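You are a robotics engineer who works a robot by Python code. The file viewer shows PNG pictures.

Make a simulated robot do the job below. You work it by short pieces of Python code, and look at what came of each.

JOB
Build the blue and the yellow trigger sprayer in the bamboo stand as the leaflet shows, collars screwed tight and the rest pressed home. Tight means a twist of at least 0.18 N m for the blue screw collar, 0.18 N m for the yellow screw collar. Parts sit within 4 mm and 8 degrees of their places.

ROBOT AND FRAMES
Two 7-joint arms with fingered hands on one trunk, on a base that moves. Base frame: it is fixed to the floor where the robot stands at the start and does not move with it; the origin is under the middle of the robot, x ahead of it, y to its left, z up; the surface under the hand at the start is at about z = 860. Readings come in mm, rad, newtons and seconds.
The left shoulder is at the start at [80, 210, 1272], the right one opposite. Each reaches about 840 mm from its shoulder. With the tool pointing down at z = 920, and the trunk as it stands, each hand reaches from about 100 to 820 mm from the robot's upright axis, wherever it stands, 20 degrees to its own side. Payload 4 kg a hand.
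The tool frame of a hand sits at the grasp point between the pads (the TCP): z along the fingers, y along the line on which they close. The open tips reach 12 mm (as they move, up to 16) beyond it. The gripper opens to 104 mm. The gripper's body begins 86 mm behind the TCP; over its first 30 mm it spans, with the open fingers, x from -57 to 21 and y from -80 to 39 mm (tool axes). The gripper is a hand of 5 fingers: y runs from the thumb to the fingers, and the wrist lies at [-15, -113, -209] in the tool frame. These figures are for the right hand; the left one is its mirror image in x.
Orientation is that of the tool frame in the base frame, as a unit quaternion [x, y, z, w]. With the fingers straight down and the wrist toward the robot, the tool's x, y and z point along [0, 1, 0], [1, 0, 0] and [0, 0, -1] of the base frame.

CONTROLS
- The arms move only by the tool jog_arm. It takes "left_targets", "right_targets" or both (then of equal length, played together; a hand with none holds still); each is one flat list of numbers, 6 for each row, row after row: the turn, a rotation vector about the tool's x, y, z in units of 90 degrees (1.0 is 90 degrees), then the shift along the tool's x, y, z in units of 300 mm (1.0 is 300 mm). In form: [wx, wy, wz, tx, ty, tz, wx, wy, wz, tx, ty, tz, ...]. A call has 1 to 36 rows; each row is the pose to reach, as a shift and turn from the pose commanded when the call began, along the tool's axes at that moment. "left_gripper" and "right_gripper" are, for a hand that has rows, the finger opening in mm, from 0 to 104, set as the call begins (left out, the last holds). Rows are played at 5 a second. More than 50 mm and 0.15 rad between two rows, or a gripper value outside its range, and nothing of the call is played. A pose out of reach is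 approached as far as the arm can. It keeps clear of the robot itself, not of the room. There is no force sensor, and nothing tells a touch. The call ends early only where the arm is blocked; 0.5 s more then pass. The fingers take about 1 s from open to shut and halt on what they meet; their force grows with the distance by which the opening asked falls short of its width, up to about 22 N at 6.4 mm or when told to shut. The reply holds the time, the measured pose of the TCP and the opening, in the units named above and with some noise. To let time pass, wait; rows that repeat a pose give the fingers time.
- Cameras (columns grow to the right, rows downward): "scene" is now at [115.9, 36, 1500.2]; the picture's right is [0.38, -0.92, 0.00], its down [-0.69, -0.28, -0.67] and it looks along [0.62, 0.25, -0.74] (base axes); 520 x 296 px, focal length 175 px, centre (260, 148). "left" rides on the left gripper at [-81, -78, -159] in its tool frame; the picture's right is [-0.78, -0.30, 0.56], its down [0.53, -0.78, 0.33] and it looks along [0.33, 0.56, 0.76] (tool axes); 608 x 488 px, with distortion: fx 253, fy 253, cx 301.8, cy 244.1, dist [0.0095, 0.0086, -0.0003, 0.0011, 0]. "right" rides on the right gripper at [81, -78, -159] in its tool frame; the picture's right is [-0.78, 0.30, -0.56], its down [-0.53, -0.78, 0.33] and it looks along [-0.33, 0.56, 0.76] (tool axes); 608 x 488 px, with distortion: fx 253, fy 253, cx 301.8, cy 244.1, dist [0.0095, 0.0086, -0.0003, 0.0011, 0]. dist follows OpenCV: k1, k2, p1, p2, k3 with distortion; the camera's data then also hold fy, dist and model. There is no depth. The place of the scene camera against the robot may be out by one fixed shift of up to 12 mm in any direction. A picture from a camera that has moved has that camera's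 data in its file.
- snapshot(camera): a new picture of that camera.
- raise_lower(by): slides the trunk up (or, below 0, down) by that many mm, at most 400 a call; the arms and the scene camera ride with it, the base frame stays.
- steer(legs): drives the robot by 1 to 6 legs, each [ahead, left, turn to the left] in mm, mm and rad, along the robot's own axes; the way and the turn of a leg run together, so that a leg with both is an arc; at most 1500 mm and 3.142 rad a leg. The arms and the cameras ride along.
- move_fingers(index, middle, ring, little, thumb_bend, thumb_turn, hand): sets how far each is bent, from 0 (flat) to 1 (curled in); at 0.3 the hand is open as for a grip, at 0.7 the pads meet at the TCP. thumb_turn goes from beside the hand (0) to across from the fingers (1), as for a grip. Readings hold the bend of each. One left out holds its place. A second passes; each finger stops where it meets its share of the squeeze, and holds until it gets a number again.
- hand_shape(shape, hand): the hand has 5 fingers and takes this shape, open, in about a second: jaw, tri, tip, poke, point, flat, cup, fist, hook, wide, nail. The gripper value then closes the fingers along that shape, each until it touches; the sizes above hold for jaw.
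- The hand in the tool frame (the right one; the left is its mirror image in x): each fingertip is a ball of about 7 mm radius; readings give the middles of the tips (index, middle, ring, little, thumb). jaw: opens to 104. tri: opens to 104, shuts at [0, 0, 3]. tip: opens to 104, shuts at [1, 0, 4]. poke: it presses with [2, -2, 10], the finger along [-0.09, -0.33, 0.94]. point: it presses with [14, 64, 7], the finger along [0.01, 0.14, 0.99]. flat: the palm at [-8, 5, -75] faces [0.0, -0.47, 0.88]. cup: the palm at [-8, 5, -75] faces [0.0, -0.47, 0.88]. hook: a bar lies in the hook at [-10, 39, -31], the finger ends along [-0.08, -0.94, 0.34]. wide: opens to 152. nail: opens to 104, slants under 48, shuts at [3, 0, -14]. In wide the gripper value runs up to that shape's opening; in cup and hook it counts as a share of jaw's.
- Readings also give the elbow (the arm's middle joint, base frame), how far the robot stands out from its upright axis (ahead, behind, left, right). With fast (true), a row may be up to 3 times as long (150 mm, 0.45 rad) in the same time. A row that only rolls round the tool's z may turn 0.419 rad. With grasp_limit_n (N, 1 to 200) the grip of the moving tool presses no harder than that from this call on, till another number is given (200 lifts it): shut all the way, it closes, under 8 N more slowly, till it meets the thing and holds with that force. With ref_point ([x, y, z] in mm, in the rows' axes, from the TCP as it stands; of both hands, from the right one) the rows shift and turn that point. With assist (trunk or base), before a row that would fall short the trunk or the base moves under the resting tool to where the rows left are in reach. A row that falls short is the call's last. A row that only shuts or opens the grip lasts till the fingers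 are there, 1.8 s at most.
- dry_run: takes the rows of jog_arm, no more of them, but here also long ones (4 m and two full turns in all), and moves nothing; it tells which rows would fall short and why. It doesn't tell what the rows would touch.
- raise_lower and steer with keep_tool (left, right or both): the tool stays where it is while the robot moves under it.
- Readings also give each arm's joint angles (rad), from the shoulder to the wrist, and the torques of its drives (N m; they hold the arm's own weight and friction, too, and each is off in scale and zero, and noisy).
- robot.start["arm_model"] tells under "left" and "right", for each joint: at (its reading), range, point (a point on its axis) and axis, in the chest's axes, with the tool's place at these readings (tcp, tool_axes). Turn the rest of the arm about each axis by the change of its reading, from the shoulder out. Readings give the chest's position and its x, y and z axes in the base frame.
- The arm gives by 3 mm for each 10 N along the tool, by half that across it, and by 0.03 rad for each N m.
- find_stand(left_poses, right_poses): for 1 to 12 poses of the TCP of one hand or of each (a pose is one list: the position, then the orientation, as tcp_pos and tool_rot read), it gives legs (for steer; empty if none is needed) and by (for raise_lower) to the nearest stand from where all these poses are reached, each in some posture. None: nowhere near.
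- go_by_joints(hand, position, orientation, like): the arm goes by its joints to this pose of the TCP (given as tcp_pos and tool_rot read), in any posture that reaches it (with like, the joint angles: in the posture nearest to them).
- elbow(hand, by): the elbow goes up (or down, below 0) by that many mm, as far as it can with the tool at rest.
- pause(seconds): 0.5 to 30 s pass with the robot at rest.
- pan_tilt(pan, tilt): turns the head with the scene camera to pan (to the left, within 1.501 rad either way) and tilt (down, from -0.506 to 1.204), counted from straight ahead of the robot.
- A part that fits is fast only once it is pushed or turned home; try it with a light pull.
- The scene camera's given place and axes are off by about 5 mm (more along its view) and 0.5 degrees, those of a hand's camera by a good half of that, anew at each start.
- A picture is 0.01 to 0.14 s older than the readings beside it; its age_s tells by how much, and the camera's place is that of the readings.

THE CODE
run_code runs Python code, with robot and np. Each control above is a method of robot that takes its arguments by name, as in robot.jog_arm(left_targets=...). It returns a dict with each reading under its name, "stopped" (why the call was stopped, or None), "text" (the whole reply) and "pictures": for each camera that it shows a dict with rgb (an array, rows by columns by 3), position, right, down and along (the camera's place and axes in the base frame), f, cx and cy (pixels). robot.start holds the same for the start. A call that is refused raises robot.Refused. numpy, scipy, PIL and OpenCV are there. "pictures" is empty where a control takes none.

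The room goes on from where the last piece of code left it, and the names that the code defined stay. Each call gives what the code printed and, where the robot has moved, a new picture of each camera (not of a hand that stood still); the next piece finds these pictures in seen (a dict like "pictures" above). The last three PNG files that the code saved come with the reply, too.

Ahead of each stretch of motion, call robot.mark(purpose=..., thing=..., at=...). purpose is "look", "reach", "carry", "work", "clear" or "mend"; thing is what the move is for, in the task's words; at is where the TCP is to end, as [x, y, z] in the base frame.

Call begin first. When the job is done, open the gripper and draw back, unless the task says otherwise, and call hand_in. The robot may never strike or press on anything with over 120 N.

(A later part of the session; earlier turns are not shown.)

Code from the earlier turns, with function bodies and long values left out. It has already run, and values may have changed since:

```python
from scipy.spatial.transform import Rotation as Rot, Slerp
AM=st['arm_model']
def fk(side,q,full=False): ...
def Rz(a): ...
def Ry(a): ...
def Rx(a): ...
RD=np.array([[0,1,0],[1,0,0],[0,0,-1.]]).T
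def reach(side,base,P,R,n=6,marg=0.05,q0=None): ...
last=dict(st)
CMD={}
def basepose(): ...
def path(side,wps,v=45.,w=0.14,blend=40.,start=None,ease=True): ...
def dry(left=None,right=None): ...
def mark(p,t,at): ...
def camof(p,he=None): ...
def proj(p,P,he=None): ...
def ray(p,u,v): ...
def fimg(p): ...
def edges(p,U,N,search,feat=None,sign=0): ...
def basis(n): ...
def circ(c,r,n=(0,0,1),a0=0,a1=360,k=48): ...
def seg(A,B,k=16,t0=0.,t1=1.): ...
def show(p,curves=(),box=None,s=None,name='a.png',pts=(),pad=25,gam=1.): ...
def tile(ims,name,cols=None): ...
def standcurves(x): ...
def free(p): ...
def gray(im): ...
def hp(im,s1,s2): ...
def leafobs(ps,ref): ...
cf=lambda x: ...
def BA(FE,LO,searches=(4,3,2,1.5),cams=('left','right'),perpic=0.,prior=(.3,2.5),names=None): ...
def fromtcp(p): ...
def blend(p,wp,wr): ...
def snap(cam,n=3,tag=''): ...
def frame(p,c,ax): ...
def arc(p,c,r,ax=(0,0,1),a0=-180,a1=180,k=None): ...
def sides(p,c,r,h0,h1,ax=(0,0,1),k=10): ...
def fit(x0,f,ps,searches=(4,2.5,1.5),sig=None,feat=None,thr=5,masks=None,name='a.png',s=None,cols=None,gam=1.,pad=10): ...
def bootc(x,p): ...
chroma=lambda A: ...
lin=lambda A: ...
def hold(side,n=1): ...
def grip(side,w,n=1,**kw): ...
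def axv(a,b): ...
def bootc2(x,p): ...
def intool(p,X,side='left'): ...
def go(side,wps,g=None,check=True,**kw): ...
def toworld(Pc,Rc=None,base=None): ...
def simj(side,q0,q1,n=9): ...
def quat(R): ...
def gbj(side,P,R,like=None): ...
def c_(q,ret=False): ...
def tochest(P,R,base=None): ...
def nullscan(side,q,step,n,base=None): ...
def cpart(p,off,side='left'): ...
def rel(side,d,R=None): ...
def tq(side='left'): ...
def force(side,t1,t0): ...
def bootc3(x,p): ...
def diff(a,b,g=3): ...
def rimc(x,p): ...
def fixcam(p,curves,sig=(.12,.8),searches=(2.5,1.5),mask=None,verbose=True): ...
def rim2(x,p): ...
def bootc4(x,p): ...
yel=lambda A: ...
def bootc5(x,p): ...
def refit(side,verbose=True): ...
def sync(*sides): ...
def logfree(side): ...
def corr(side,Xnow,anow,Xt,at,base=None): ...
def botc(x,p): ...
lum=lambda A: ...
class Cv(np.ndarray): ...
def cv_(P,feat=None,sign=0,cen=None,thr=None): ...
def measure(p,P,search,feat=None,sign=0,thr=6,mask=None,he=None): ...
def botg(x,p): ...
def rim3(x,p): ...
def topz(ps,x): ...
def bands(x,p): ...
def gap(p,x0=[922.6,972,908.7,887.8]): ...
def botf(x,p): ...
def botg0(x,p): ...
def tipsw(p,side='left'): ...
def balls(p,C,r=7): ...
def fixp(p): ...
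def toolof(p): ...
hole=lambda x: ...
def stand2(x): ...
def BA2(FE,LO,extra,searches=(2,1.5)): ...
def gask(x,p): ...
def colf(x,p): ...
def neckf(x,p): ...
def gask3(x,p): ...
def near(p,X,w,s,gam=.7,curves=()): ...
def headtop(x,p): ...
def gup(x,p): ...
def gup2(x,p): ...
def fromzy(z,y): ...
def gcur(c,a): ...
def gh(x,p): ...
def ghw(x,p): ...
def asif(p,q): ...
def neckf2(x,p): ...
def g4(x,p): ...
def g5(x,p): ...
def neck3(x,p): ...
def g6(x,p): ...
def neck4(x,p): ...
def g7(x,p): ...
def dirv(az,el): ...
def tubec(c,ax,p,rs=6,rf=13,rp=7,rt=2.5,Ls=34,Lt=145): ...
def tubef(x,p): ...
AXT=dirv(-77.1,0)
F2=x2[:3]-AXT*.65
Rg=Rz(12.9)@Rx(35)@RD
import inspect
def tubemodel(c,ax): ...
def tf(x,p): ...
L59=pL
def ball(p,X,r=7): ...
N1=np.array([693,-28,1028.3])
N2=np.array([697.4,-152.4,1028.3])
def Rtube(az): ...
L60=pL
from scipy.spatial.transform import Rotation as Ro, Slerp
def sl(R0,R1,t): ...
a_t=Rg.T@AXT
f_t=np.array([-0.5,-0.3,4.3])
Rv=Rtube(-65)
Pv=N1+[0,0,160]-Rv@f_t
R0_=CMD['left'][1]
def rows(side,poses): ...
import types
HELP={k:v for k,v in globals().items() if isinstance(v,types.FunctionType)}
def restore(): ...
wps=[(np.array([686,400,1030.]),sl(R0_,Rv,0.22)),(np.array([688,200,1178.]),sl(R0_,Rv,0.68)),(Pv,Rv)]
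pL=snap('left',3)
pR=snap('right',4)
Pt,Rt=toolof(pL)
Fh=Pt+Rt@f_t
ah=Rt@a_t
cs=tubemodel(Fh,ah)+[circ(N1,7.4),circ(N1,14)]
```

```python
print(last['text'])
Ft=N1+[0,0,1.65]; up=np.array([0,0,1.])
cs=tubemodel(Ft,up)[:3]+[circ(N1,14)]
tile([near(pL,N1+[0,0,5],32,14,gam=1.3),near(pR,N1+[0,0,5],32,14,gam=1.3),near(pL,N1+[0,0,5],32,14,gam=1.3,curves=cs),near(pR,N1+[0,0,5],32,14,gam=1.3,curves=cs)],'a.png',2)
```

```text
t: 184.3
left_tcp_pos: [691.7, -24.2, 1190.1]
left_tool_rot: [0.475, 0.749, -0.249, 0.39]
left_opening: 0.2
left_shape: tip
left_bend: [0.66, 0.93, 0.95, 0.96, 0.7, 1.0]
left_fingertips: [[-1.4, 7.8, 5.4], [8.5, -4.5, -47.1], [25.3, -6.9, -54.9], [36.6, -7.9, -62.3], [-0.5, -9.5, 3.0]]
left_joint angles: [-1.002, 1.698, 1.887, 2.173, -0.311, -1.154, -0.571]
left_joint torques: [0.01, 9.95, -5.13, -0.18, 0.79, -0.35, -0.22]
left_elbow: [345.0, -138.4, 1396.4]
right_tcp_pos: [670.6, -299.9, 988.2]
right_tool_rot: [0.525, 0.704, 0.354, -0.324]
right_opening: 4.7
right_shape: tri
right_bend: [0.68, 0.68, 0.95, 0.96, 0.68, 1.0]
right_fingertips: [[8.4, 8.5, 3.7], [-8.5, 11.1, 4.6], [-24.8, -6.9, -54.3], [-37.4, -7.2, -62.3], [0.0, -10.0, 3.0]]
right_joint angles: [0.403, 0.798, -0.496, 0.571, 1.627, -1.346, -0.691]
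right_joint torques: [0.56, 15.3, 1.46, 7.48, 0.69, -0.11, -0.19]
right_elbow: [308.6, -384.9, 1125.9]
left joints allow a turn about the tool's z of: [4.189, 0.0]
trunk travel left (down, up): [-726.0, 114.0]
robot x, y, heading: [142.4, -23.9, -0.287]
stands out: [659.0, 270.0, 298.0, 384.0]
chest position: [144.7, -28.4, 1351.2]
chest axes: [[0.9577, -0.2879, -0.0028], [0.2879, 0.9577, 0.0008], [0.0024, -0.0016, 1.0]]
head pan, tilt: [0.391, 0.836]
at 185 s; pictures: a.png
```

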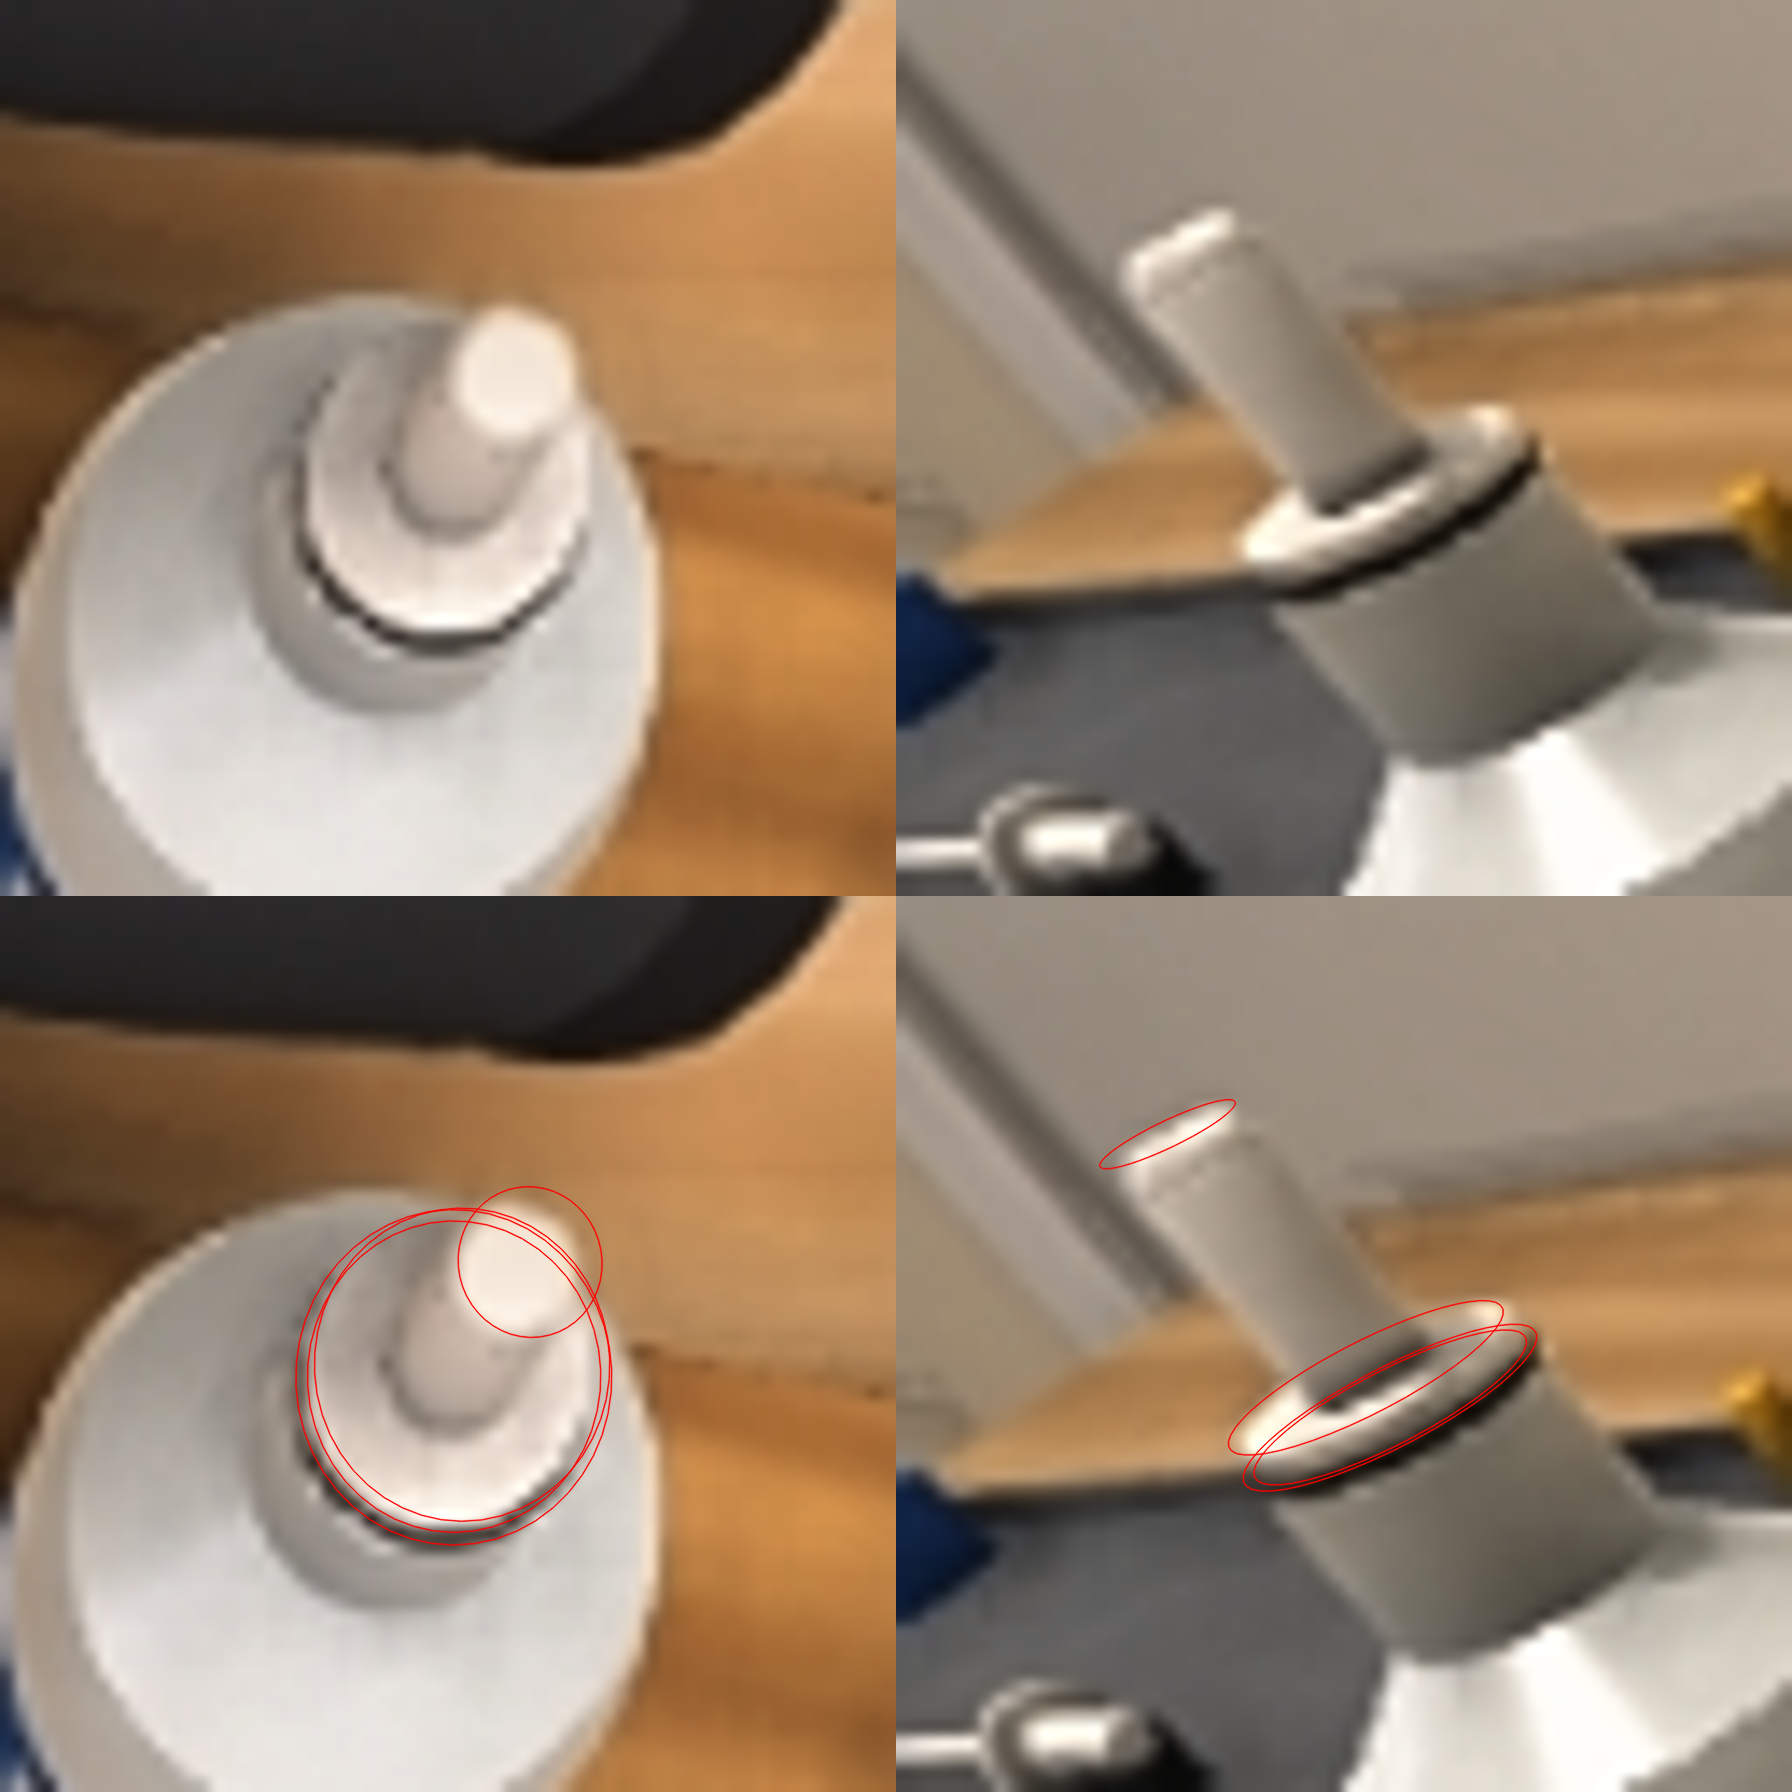

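```python
print(np.array(AM['left']['range']), np.array(AM['right']['range']))
print(np.array(AM['left']['point']),np.array(AM['left']['axis']),AM['left']['at'])
```

```text
[[-1.9  1.9]
 [-1.2  2.2]
 [-2.6  2.6]
 [ 0.   2.6]
 [-2.9  2.9]
 [-2.   2. ]
 [-3.   3. ]] [[-1.9  1.9]
 [-1.2  2.2]
 [-2.6  2.6]
 [ 0.   2.6]
 [-2.9  2.9]
 [-2.   2. ]
 [-3.   3. ]]
[[  77.   208.2   70.5]
 [  77.2  208.3    0.5]
 [  76.   290.9  -35.3]
 [  61.8  476.9 -133.8]
 [ 103.6  438.2  -54. ]
 [ 205.1  396.5  118. ]
 [ 247.4  396.6   62.2]] [[-0.  -0.   1. ]
 [-1.  -0.  -0. ]
 [ 0.  -0.9  0.4]
 [ 0.8 -0.2 -0.5]
 [-0.5  0.2 -0.8]
 [-0.2 -1.  -0.1]
 [-0.6 -0.   0.8]] [-1.55579, -1.16012, 2.51676, 2.12878, 1.42611, -1.9518, 0.22166]
at 185 s; pictures: none, as the robot has not moved
```

```python
r=robot.dry_run(left_targets=rows('left',[(np.array([700,100,1150.]),CMD['left'][1])]))
print({k:v for k,v in r.items() if k!='pictures'})
def armpts(side,q,base):
    x,y,h,cz=base;_,_,pts,_=fk(side,q,True)
    return (Rz(h)@(pts+[5,2.6,0]).T).T+[x,y,cz]
print(armpts('left',last['left_joint angles'],basepose()))
def Rhor(az,pitch,side='left'):
    "thumb/index side up, tool z toward az, pitched down"
    z=dirv(az,-pitch); yv=dirv(az+(90 if side=='left' else -90),0)
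    return fromzy(z,yv)
print(Rhor(-65,35)-Rv)
qn=[0.431, 1.332, 2.248, 1.44, -1.243, -1.948, -0.932]
b=basepose()
for dz in (0,100):
  for az in (-120,-100,-80,-60,-45,-30):
    for pitch in (25,):
        o=[]
        for z in (1190,1038):
            q=reach('left',(b[0],b[1],b[2],b[3]+dz),[697,-152,z],Rhor(az,pitch),n=0,q0=[0.1,1.1,1.2,1.5,-0.5,-1.2,-0.8])
            o.append(None if q is None else (np.round(q,1).tolist(),np.round(armpts('left',q,(b[0],b[1],b[2],b[3]+dz))[3]).tolist()))
        print(dz,az,pitch,o)
```

```text
{'stopped': None, 'text': 'every row is in reach\nleft fingertips at the last pose, as now bent (base frame): [[707.0, 98.0, 1149.0], [678.0, 137.0, 1170.0], [669.0, 151.0, 1161.0], [663.0, 161.0, 1156.0], [695.0, 95.0, 1148.0]]', 'every row is in reach': '', 'left fingertips at the last pose, as now bent (base frame)': [[707.0, 98.0, 1149.0], [678.0, 137.0, 1170.0], [669.0, 151.0, 1161.0], [663.0, 161.0, 1156.0], [695.0, 95.0, 1148.0]]}
[[ 280.7  155.1 1421.7]
 [ 280.9  155.1 1351.7]
 [ 305.7   69.3 1363.1]
 [ 345.1 -135.3 1395.9]
 [ 388.2  -52.4 1366.1]
 [ 511.9   95.8 1300. ]
 [ 569.7   72.4 1268.1]]
[[-0.  0.  0.]
 [ 0.  0. -0.]
 [-0. -0. -0.]]
0 -120 25 [([-0.6, 1.6, 1.9, 1.4, -0.5, -1.8, -0.7], [460.0, -86.0, 1357.0]), ([-0.5, 1.1, 1.8, 1.1, -0.0, -1.7, -0.7], [447.0, -57.0, 1218.0])]
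0 -100 25 [([-0.9, 1.4, 1.7, 1.7, -0.1, -1.6, -0.4], [382.0, -122.0, 1291.0]), ([-0.8, 1.1, 1.9, 1.4, 0.2, -1.4, -0.6], [382.0, -93.0, 1216.0])]
0 -80 25 [([-1.2, 1.3, 1.7, 1.9, -0.0, -1.2, -0.2], [295.0, -135.0, 1274.0]), ([-1.1, 1.1, 2.0, 1.6, 0.4, -1.1, -0.5], [302.0, -112.0, 1215.0])]
0 -60 25 [([-1.5, 1.3, 1.7, 1.9, -0.2, -0.7, 0.2], [212.0, -123.0, 1261.0]), ([-1.5, 1.0, 2.0, 1.6, 0.5, -0.4, -0.2], [214.0, -88.0, 1188.0])]
0 -45 25 [([-1.5, 1.4, 1.8, 1.9, -0.7, -0.2, 0.6], [184.0, -127.0, 1317.0]), ([-1.6, 1.0, 2.0, 1.6, 0.2, -0.0, 0.1], [191.0, -89.0, 1201.0])]
0 -30 25 [([-1.3, 1.9, 2.3, 1.7, -1.1, 0.5, 0.7], [254.0, -120.0, 1471.0]), ([-1.5, 1.3, 2.1, 1.4, -0.2, 0.4, 0.4], [214.0, -126.0, 1267.0])]
100 -120 25 [([-0.6, 1.2, 1.8, 1.3, -0.1, -1.7, -0.6], [446.0, -72.0, 1344.0]), ([-0.4, 0.9, 1.8, 0.8, 0.0, -1.5, -0.9], [458.0, -11.0, 1274.0])]
100 -100 25 [([-0.9, 1.2, 1.9, 1.6, 0.1, -1.5, -0.5], [381.0, -106.0, 1341.0]), ([-0.7, 0.9, 2.0, 1.1, 0.3, -1.3, -0.8], [391.0, -57.0, 1270.0])]
100 -80 25 [([-1.2, 1.2, 2.0, 1.7, 0.2, -1.1, -0.4], [297.0, -122.0, 1337.0]), ([-1.1, 0.9, 2.1, 1.3, 0.6, -1.0, -0.8], [316.0, -82.0, 1270.0])]
100 -60 25 [([-1.5, 1.1, 1.9, 1.8, 0.2, -0.5, -0.1], [212.0, -105.0, 1317.0]), ([-1.5, 0.7, 1.9, 1.3, 1.1, -0.2, -0.6], [219.0, -23.0, 1217.0])]
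100 -45 25 [([-1.6, 1.2, 1.9, 1.7, -0.1, -0.1, 0.3], [188.0, -110.0, 1344.0]), ([-1.6, 0.7, 1.8, 1.2, 0.6, 0.2, 0.1], [207.0, -18.0, 1218.0])]
100 -30 25 [([-1.4, 1.4, 2.1, 1.5, -0.5, 0.4, 0.5], [217.0, -137.0, 1425.0]), ([-1.4, 0.9, 2.0, 1.1, 0.1, 0.5, 0.3], [226.0, -80.0, 1273.0])]
at 185 s; pictures: scene
```

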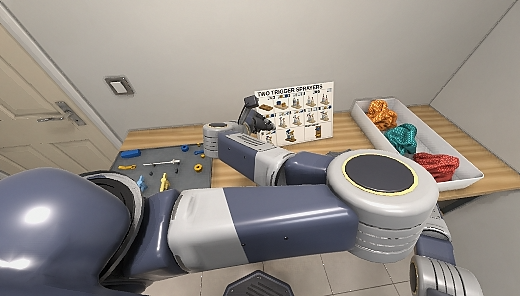

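```python
box=(280,250,345,325)
a=show(L59,(),box=box,s=12,name=None,gam=.8); b_=show(L60,(),box=box,s=12,name=None,gam=.8)
for im in (a,b_):
    for k in range(0,im.shape[1],60): im[::6,k]=(255,0,0)
    for k in range(0,im.shape[0],60): im[k,::6]=(255,0,0)
tile([a,b_],'a.png')
tile([near(L60,F2,45,10,gam=.8),near(L60,F2,45,10,gam=.8,curves=tubemodel(F2,AXT)+[circ(F2-AXT*10.5,6.7,AXT),circ(F2-AXT*16,2,AXT)])],'b.png')
```

```text
at 185 s; pictures: a.png, b.png
```

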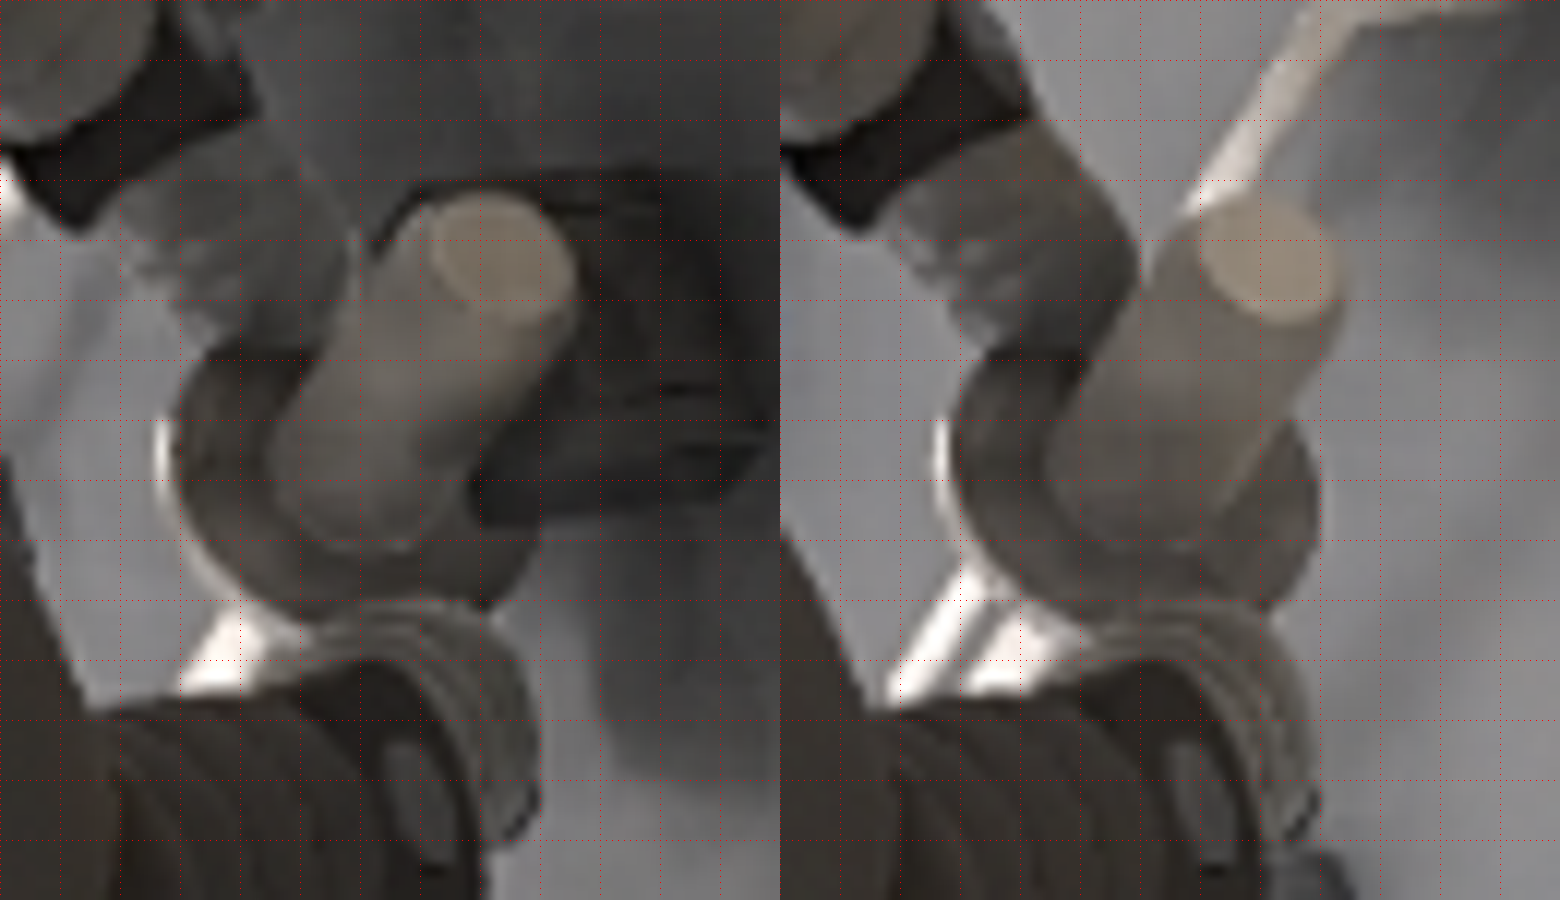

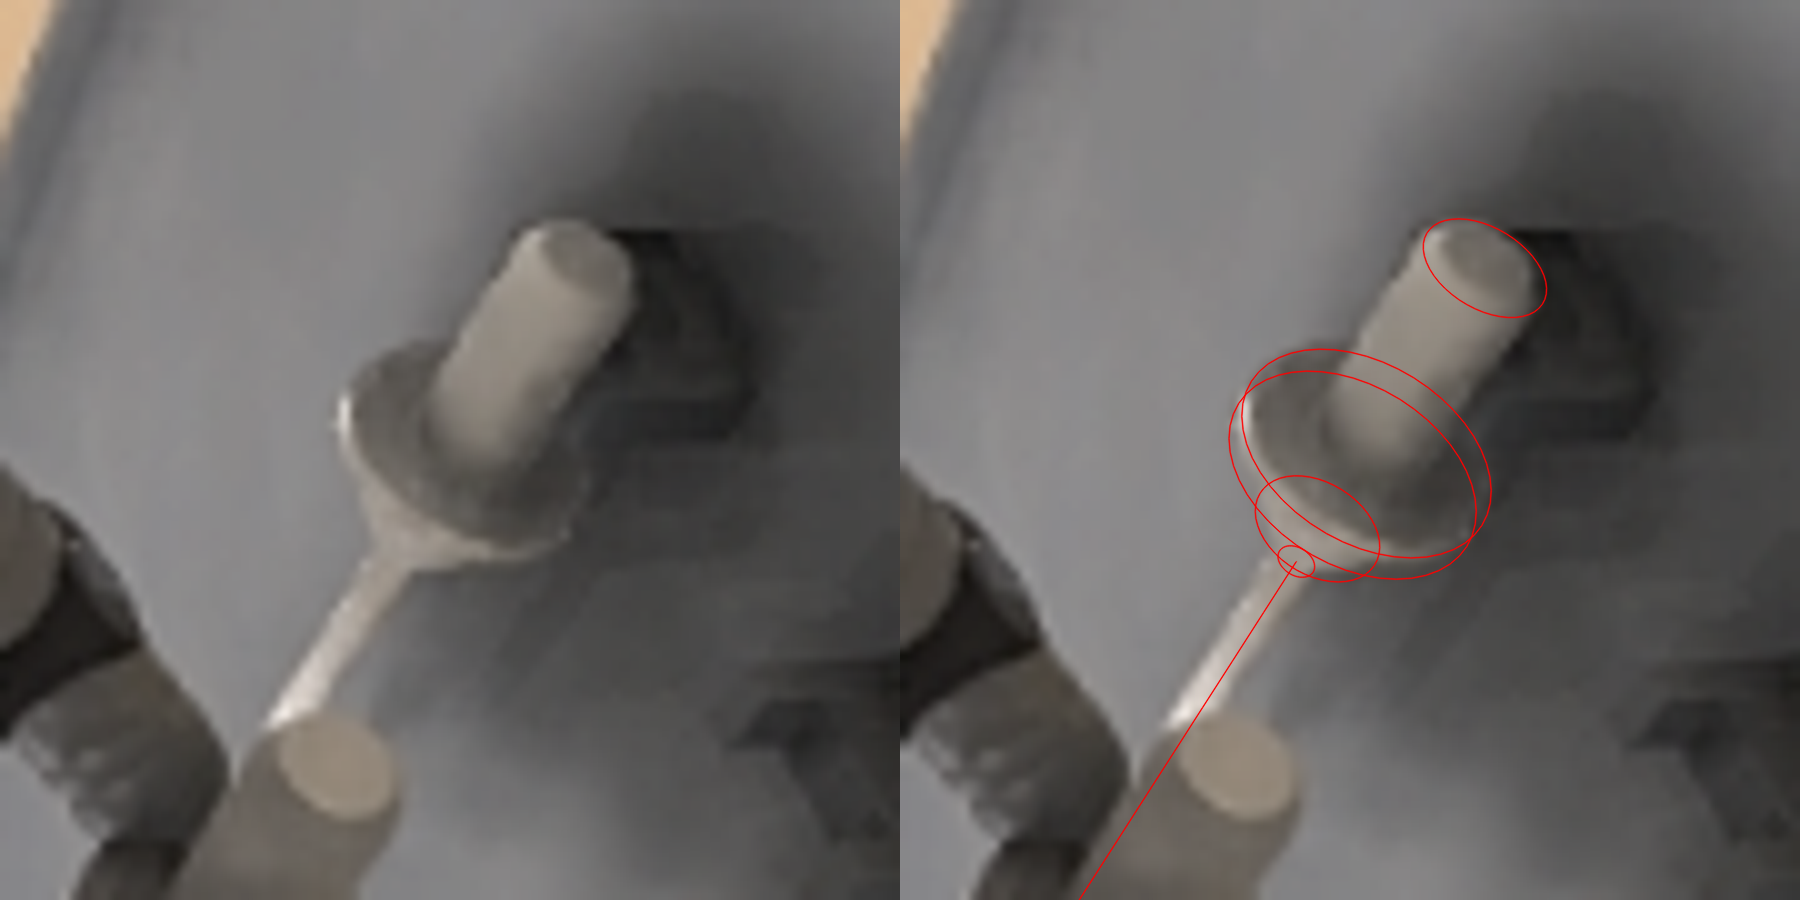

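```python
Rg2=Rz(12.9)@Rx(25)@RD
a_t=Rg2.T@AXT; b_t=np.array([-0.5,-0.5,4.6])   # ball centres' middle in the tool
G2=F2-AXT*9.3
Pg2=G2-Rg2@b_t
Rv2=Rhor(-75,25); print(Rv2@a_t)
Ptop=N2+[0,0,160-9.3+4]-Rv2@b_t; Pbot=N2+[0,0,9]-Rv2@b_t
R0_=CMD['left'][1]
p1=path('left',[(np.array([715,250,1100.]),sl(R0_,Rg2,0.6)),(Pg2+np.array([2,-8,30]),Rg2)])
seq=p1[1::2]+[(Pg2,Rg2),(Pg2+[0,0,60],Rg2),(np.array([725,400,1030.]),sl(Rg2,Rv2,.22)),(np.array([705,170,1195.]),sl(Rg2,Rv2,.62)),(np.array([700,-30,1205.]),sl(Rg2,Rv2,.9)),(Ptop,Rv2),((Ptop+Pbot)/2,Rv2),(Pbot,Rv2)]
dry(left=seq); print(len(p1))
```

```text
[ 0. -0.  1.]
every row is in reach
left fingertips at the last pose, as now bent (base frame): [[704.0, -151.0, 1039.0], [681.0, -105.0, 1051.0], [675.0, -92.0, 1039.0], [671.0, -81.0, 1032.0], [691.0, -153.0, 1037.0]]
14
at 185 s; pictures: scene
```

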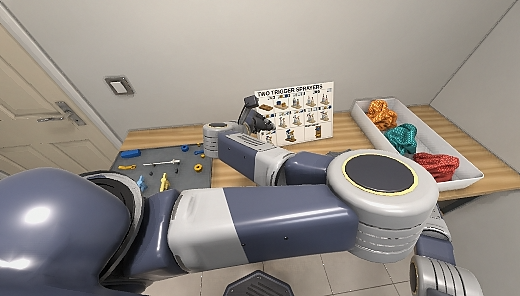

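```python
mark('reach','second dip tube',Pg2)
go('left',[(np.array([715,250,1100.]),sl(R0_,Rg2,0.6)),(Pg2+np.array([1,-4,22]),Rg2)],g=28)
logfree('left')
pL=snap('left',3); L62=pL
print(last['left_fingertips'],last['left_joint angles'],last['left_elbow'])
def tubemodel(c,ax):
    return [circ(c+ax*1.6,12.6,ax),circ(c-ax*1.6,12.6,ax),circ(c+ax*27.0,4.7,ax),circ(c-ax*10.5,6.5,ax),seg(c-ax*16,c-ax*147)]
tile([near(pL,F2,55,8,curves=tubemodel(F2,AXT)),near(pL,F2,55,8)],'a.png')
```

```text
left at [735.  452.2 909.9] err [ 2.6  0.6 -0.3] [ 0.2 -0.2 -0.1] open 27.9
[[0.3, 21.1, 4.6], [8.5, -4.5, -47.1], [25.3, -6.9, -54.9], [36.6, -7.9, -62.3], [0.3, -21.4, 3.3]] [0.113, 0.885, 1.529, 1.164, -0.55, -0.641, -1.183] [502.8, 89.4, 1161.3]
at 188 s; pictures: scene, left, a.png
```

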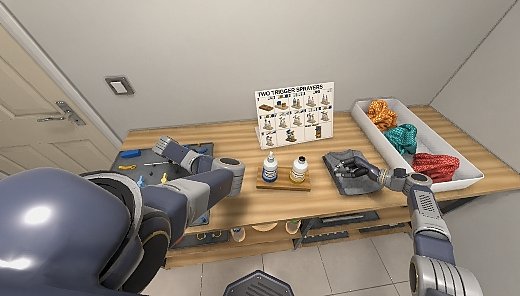

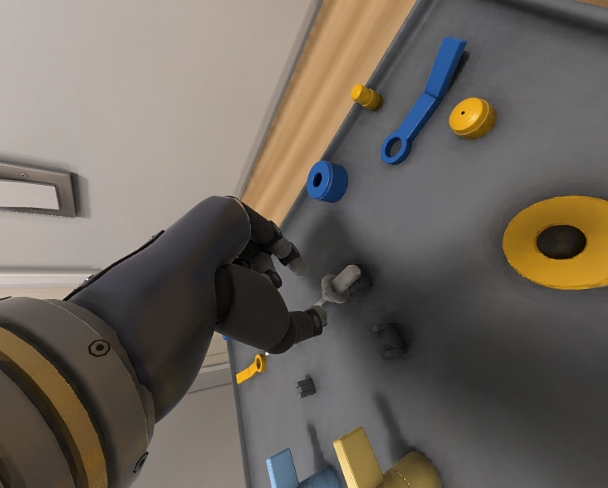

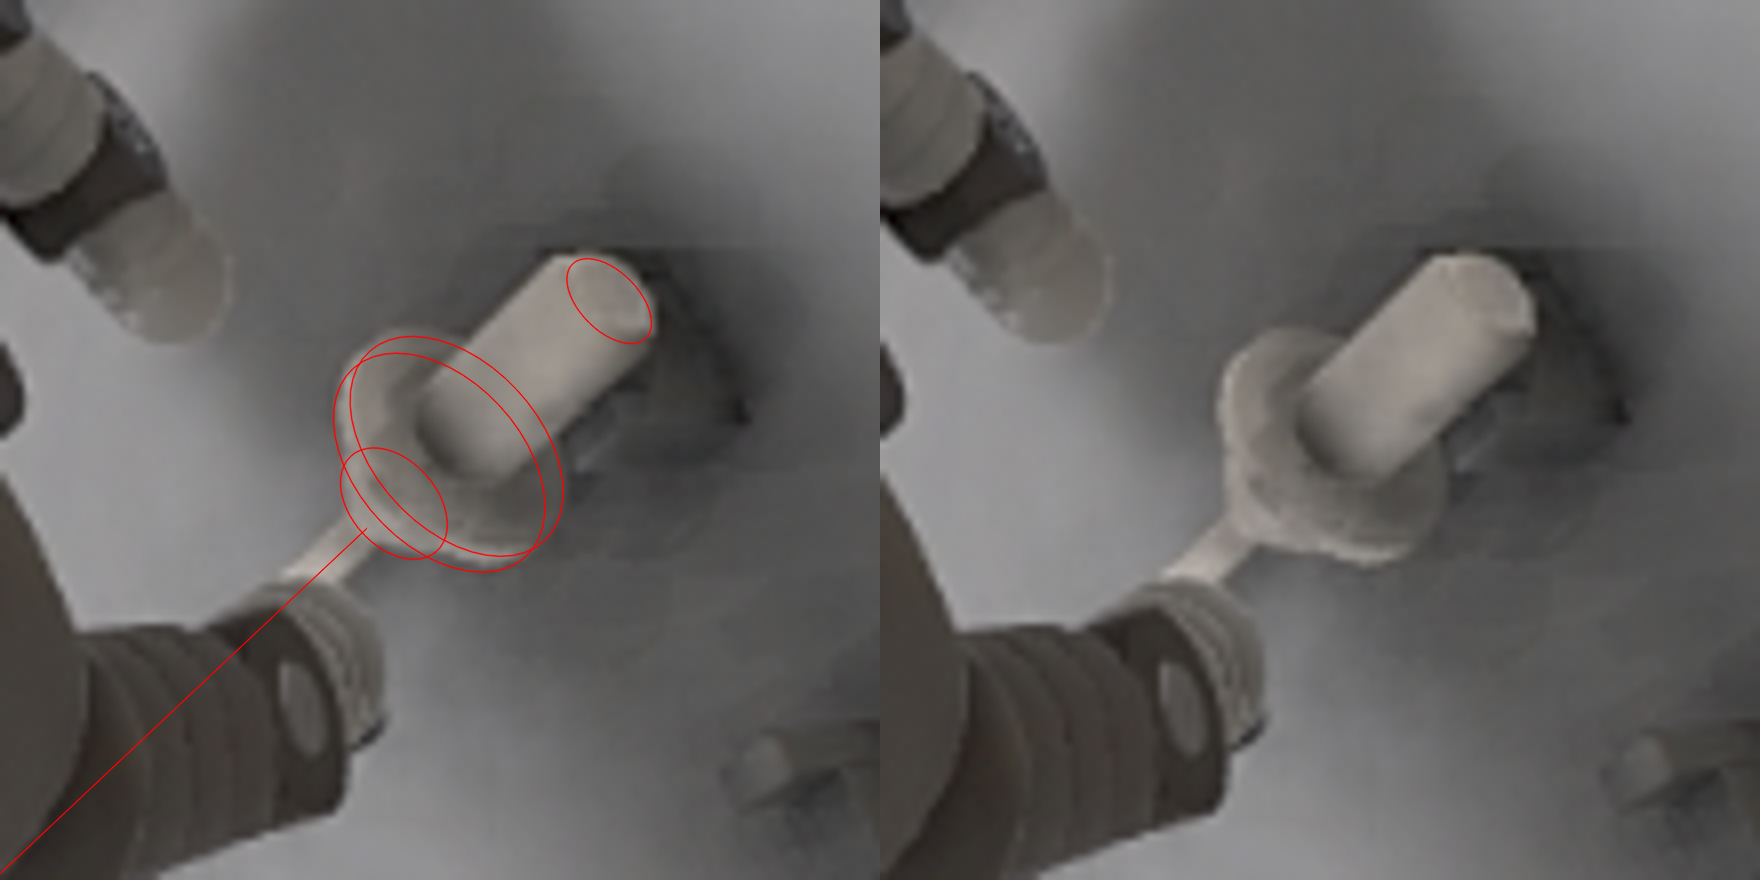

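```python
b_t=np.array([0.1,-0.3,3.9]); Pg2=G2-Rg2@b_t+np.array([-0.5,0,0])
t0=tq('left')
go('left',[(Pg2,Rg2,10)])
print(force('left',tq('left'),t0))
pL=snap('left',3); L63=pL
Pt,Rt=toolof(pL)
tips=[Pt+Rt@np.array(t) for t in last['left_fingertips']]
def tf(x,p):
    c=F2+x[0]*p['right']+x[1]*p['down']; ax=AXT
    return [cv_(s_,None,0,c) for s_ in sides(p,c,6,6,23,ax,k=12)]+[cv_(arc(p,c+ax*1.6,12.6,ax,a0=-180,a1=180)),cv_(arc(p,c+ax*27,4.7,ax))]
x=fit([0,0],tf,[pL],searches=(2,1.2),name='b.png',thr=3)
F2n=F2+x[0]*pL['right']+x[1]*pL['down']
print('plug point in tool',Rt.T@(F2n-AXT*9.3-Pt))
tile([near(pL,F2,45,10,curves=tubemodel(F2n,AXT)+[ball(pL,tips[0]),ball(pL,tips[4]),seg(tips[0],tips[4])]),near(pL,F2,45,10)],'a.png')
```

```text
left at [730.7 455.  887.4] err [-0.  -0.4  0.1] [ 0.  -0.2 -0.1] open 27.9
[-1.2 -0.3 -0.4]
fit [ 0.1 -0.6] sd [0.1 0.1] med 0.16 n 95
plug point in tool [-0.1  0.5  4. ]
at 190 s; pictures: scene, left, b.png, a.png
```

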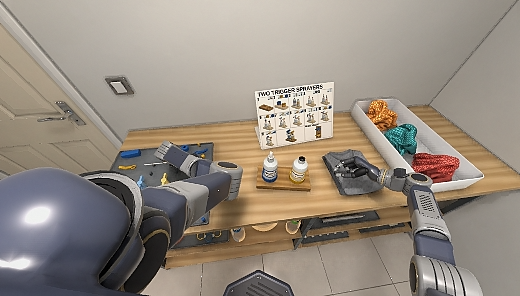

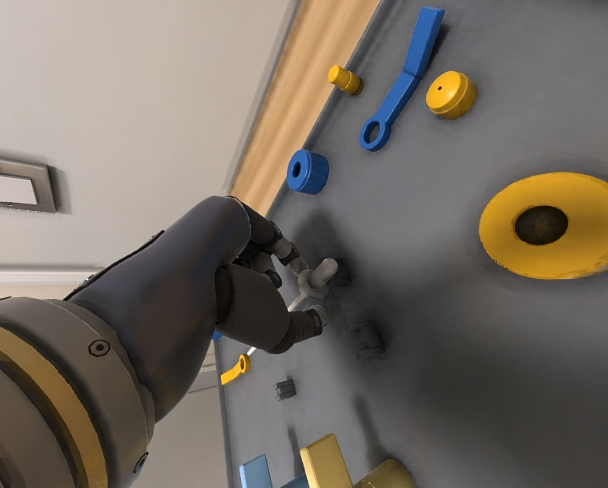

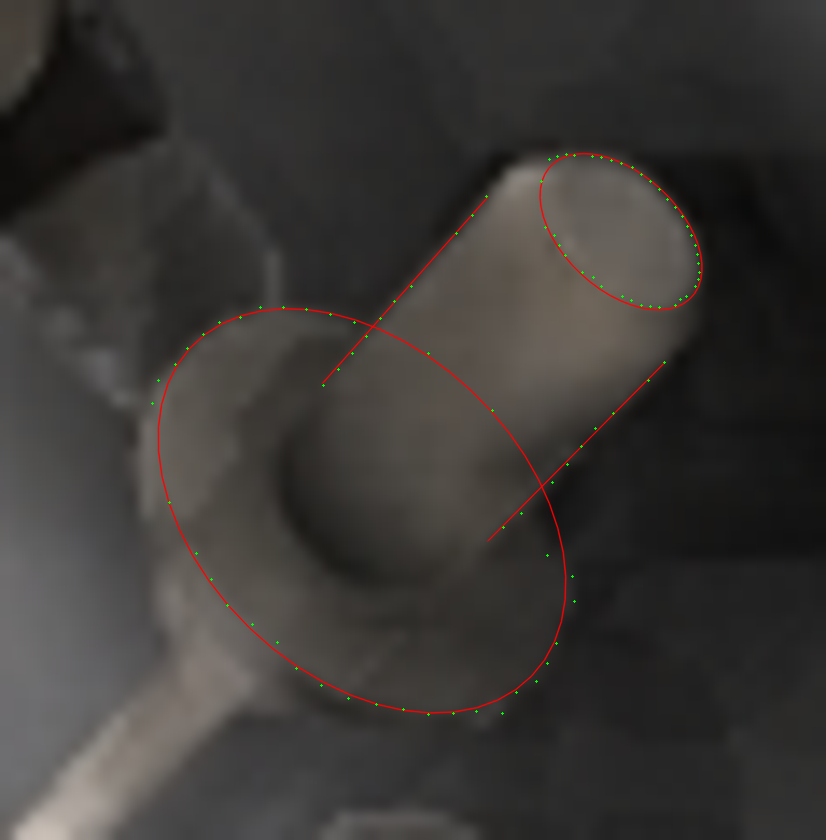

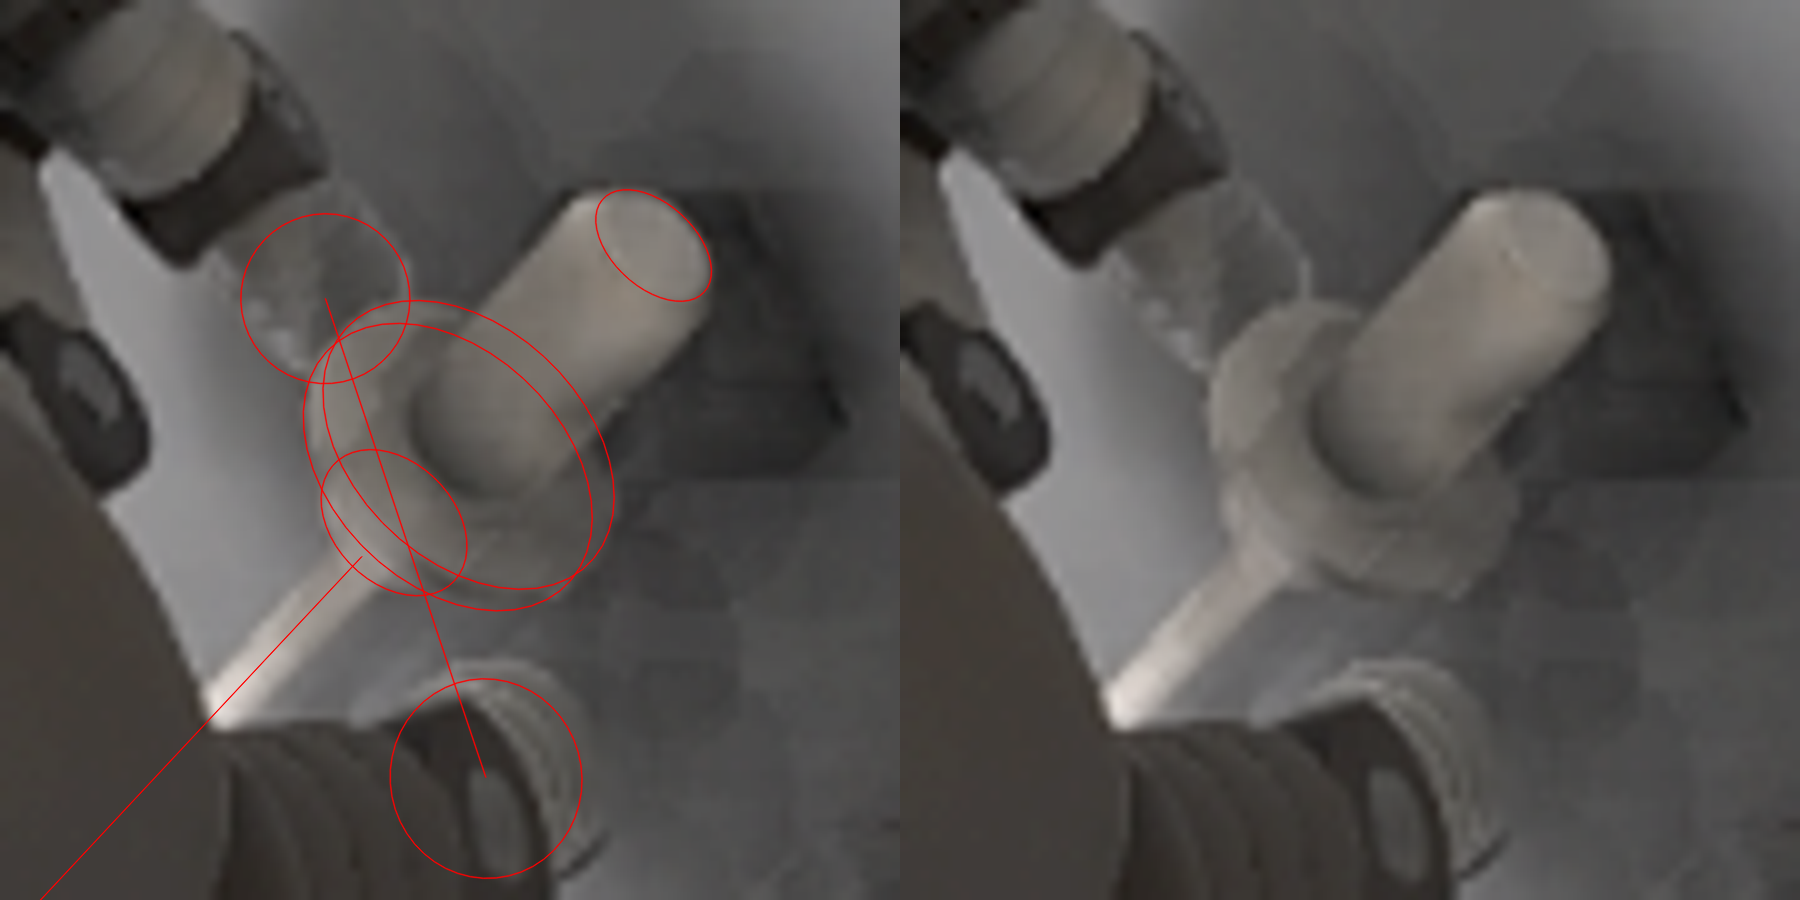

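```python
grip('left',0,n=3,grasp_limit_n=6)
pL=snap('left',3); L64=pL
Pt,Rt=toolof(pL)
tips=[Pt+Rt@np.array(t) for t in last['left_fingertips']]
x=fit([0,0],tf,[pL],searches=(2,1.2),name=None,thr=3)
F2n=F2+x[0]*pL['right']+x[1]*pL['down']
print('plug point in tool',Rt.T@(F2n-AXT*9.3-Pt))
tile([near(pL,F2,45,10,curves=tubemodel(F2n,AXT)+[ball(pL,tips[0]),ball(pL,tips[4]),seg(tips[0],tips[4])]),near(pL,F2,45,10)],'a.png')
```

```text
left at [730.4 454.9 887.5] err [-0.3 -0.5  0.2] [ 0.  -0.2 -0.1] open 10.1
tips [[-1.1, 12.8, 4.5], [7.9, -2.8, -54.5], [25.1, -5.6, -62.1], [35.8, -7.4, -67.2], [0.0, -11.2, 3.4]]
fit [-0.2 -0.6] sd [0.2 0.2] med 0.26 n 64
plug point in tool [0.2 0.9 4. ]
at 192 s; pictures: scene, left, a.png
```

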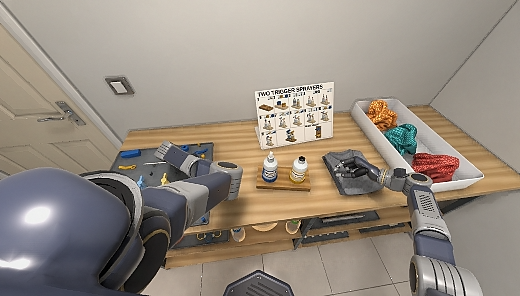

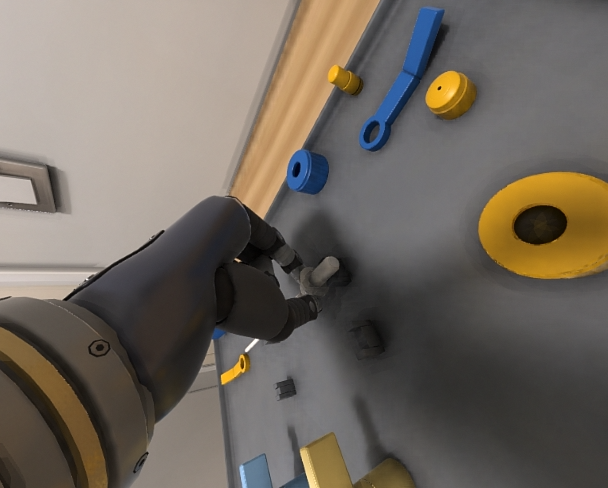

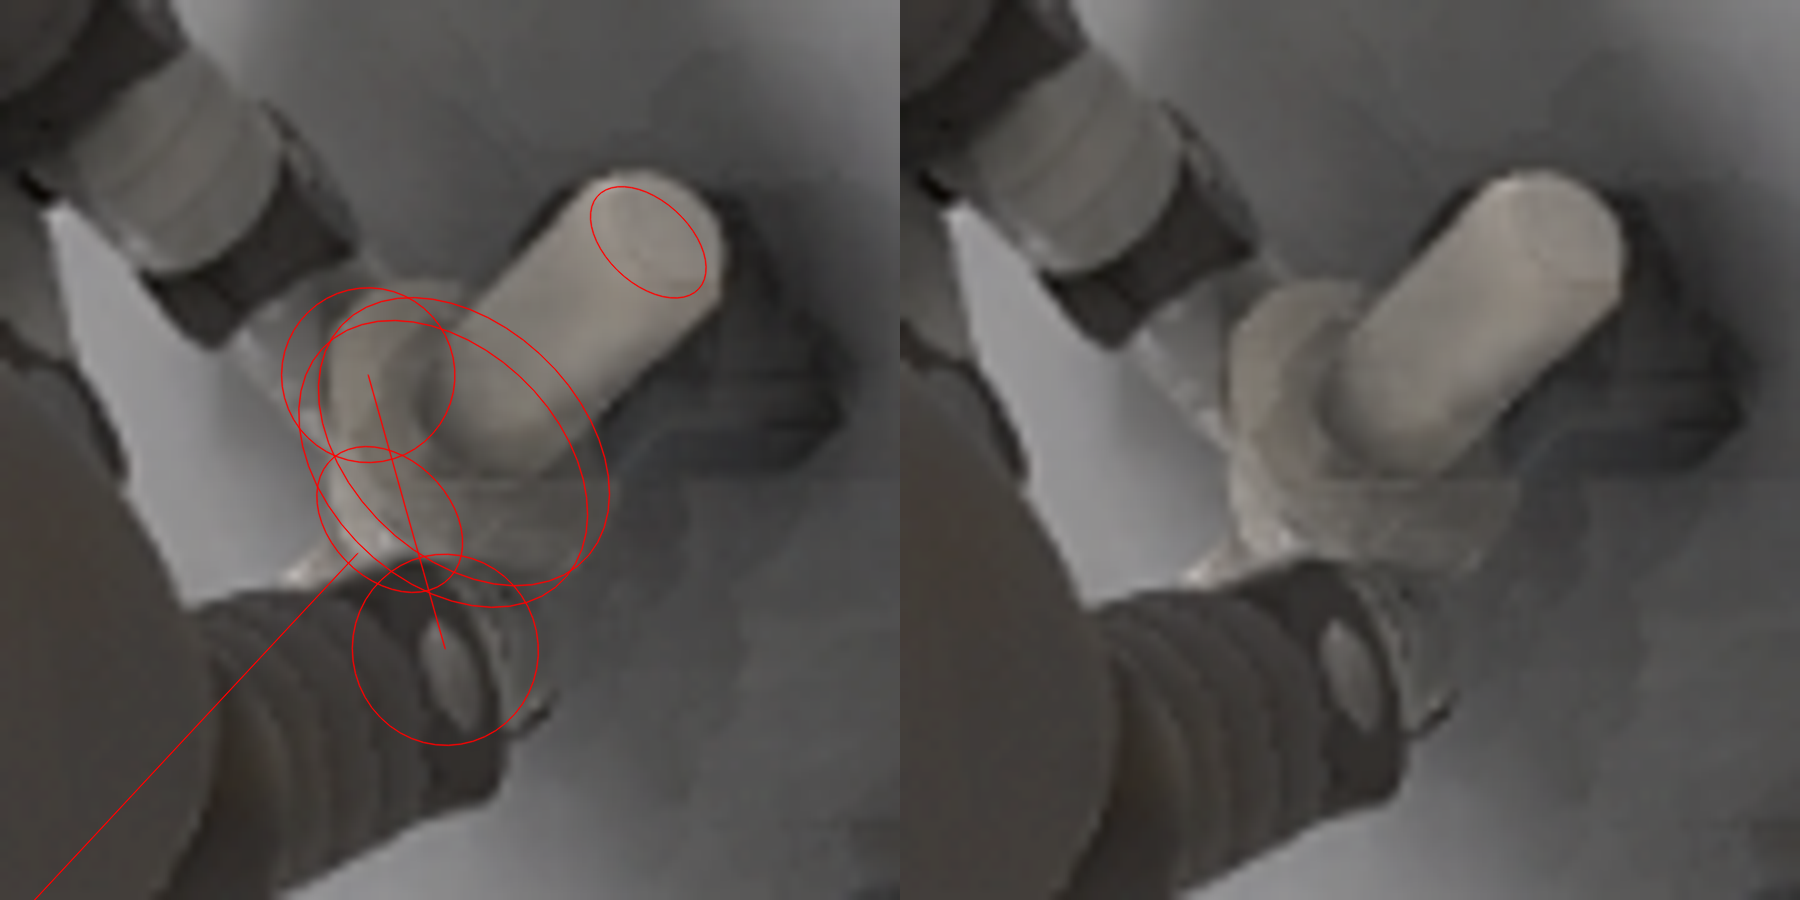

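```python
mark('carry','second dip tube',N2+[0,0,9])
go('left',[(CMD['left'][0]+np.array([0,0,30]),None,7)])
pL=snap('left',4); L65=pL
print(last['left_opening'],last['left_fingertips'],last['t'])
def gridcmp(ps,box,s=12,gam=.8,step=5):
    o=[]
    for p in ps:
        im=show(p,(),box=box,s=s,name=None,gam=gam).copy()
        for k in range(0,im.shape[1],s*step): im[::6,k]=(255,0,0)
        for k in range(0,im.shape[0],s*step): im[k,::6]=(255,0,0)
        o.append(im)
    return o
tile(gridcmp([L64,L65],(280,245,350,325)),'a.png')
```

```text
left at [731.8 455.3 918. ] err [ 1.1 -0.1  0.7] [ 0.1 -0.1 -0.1] open 10.2
10.2 [[-1.1, 12.8, 4.5], [7.9, -2.8, -54.5], [25.1, -5.6, -62.1], [35.8, -7.4, -67.2], [0.0, -11.2, 3.4]] 193.0
at 193 s; pictures: scene, left, a.png
```

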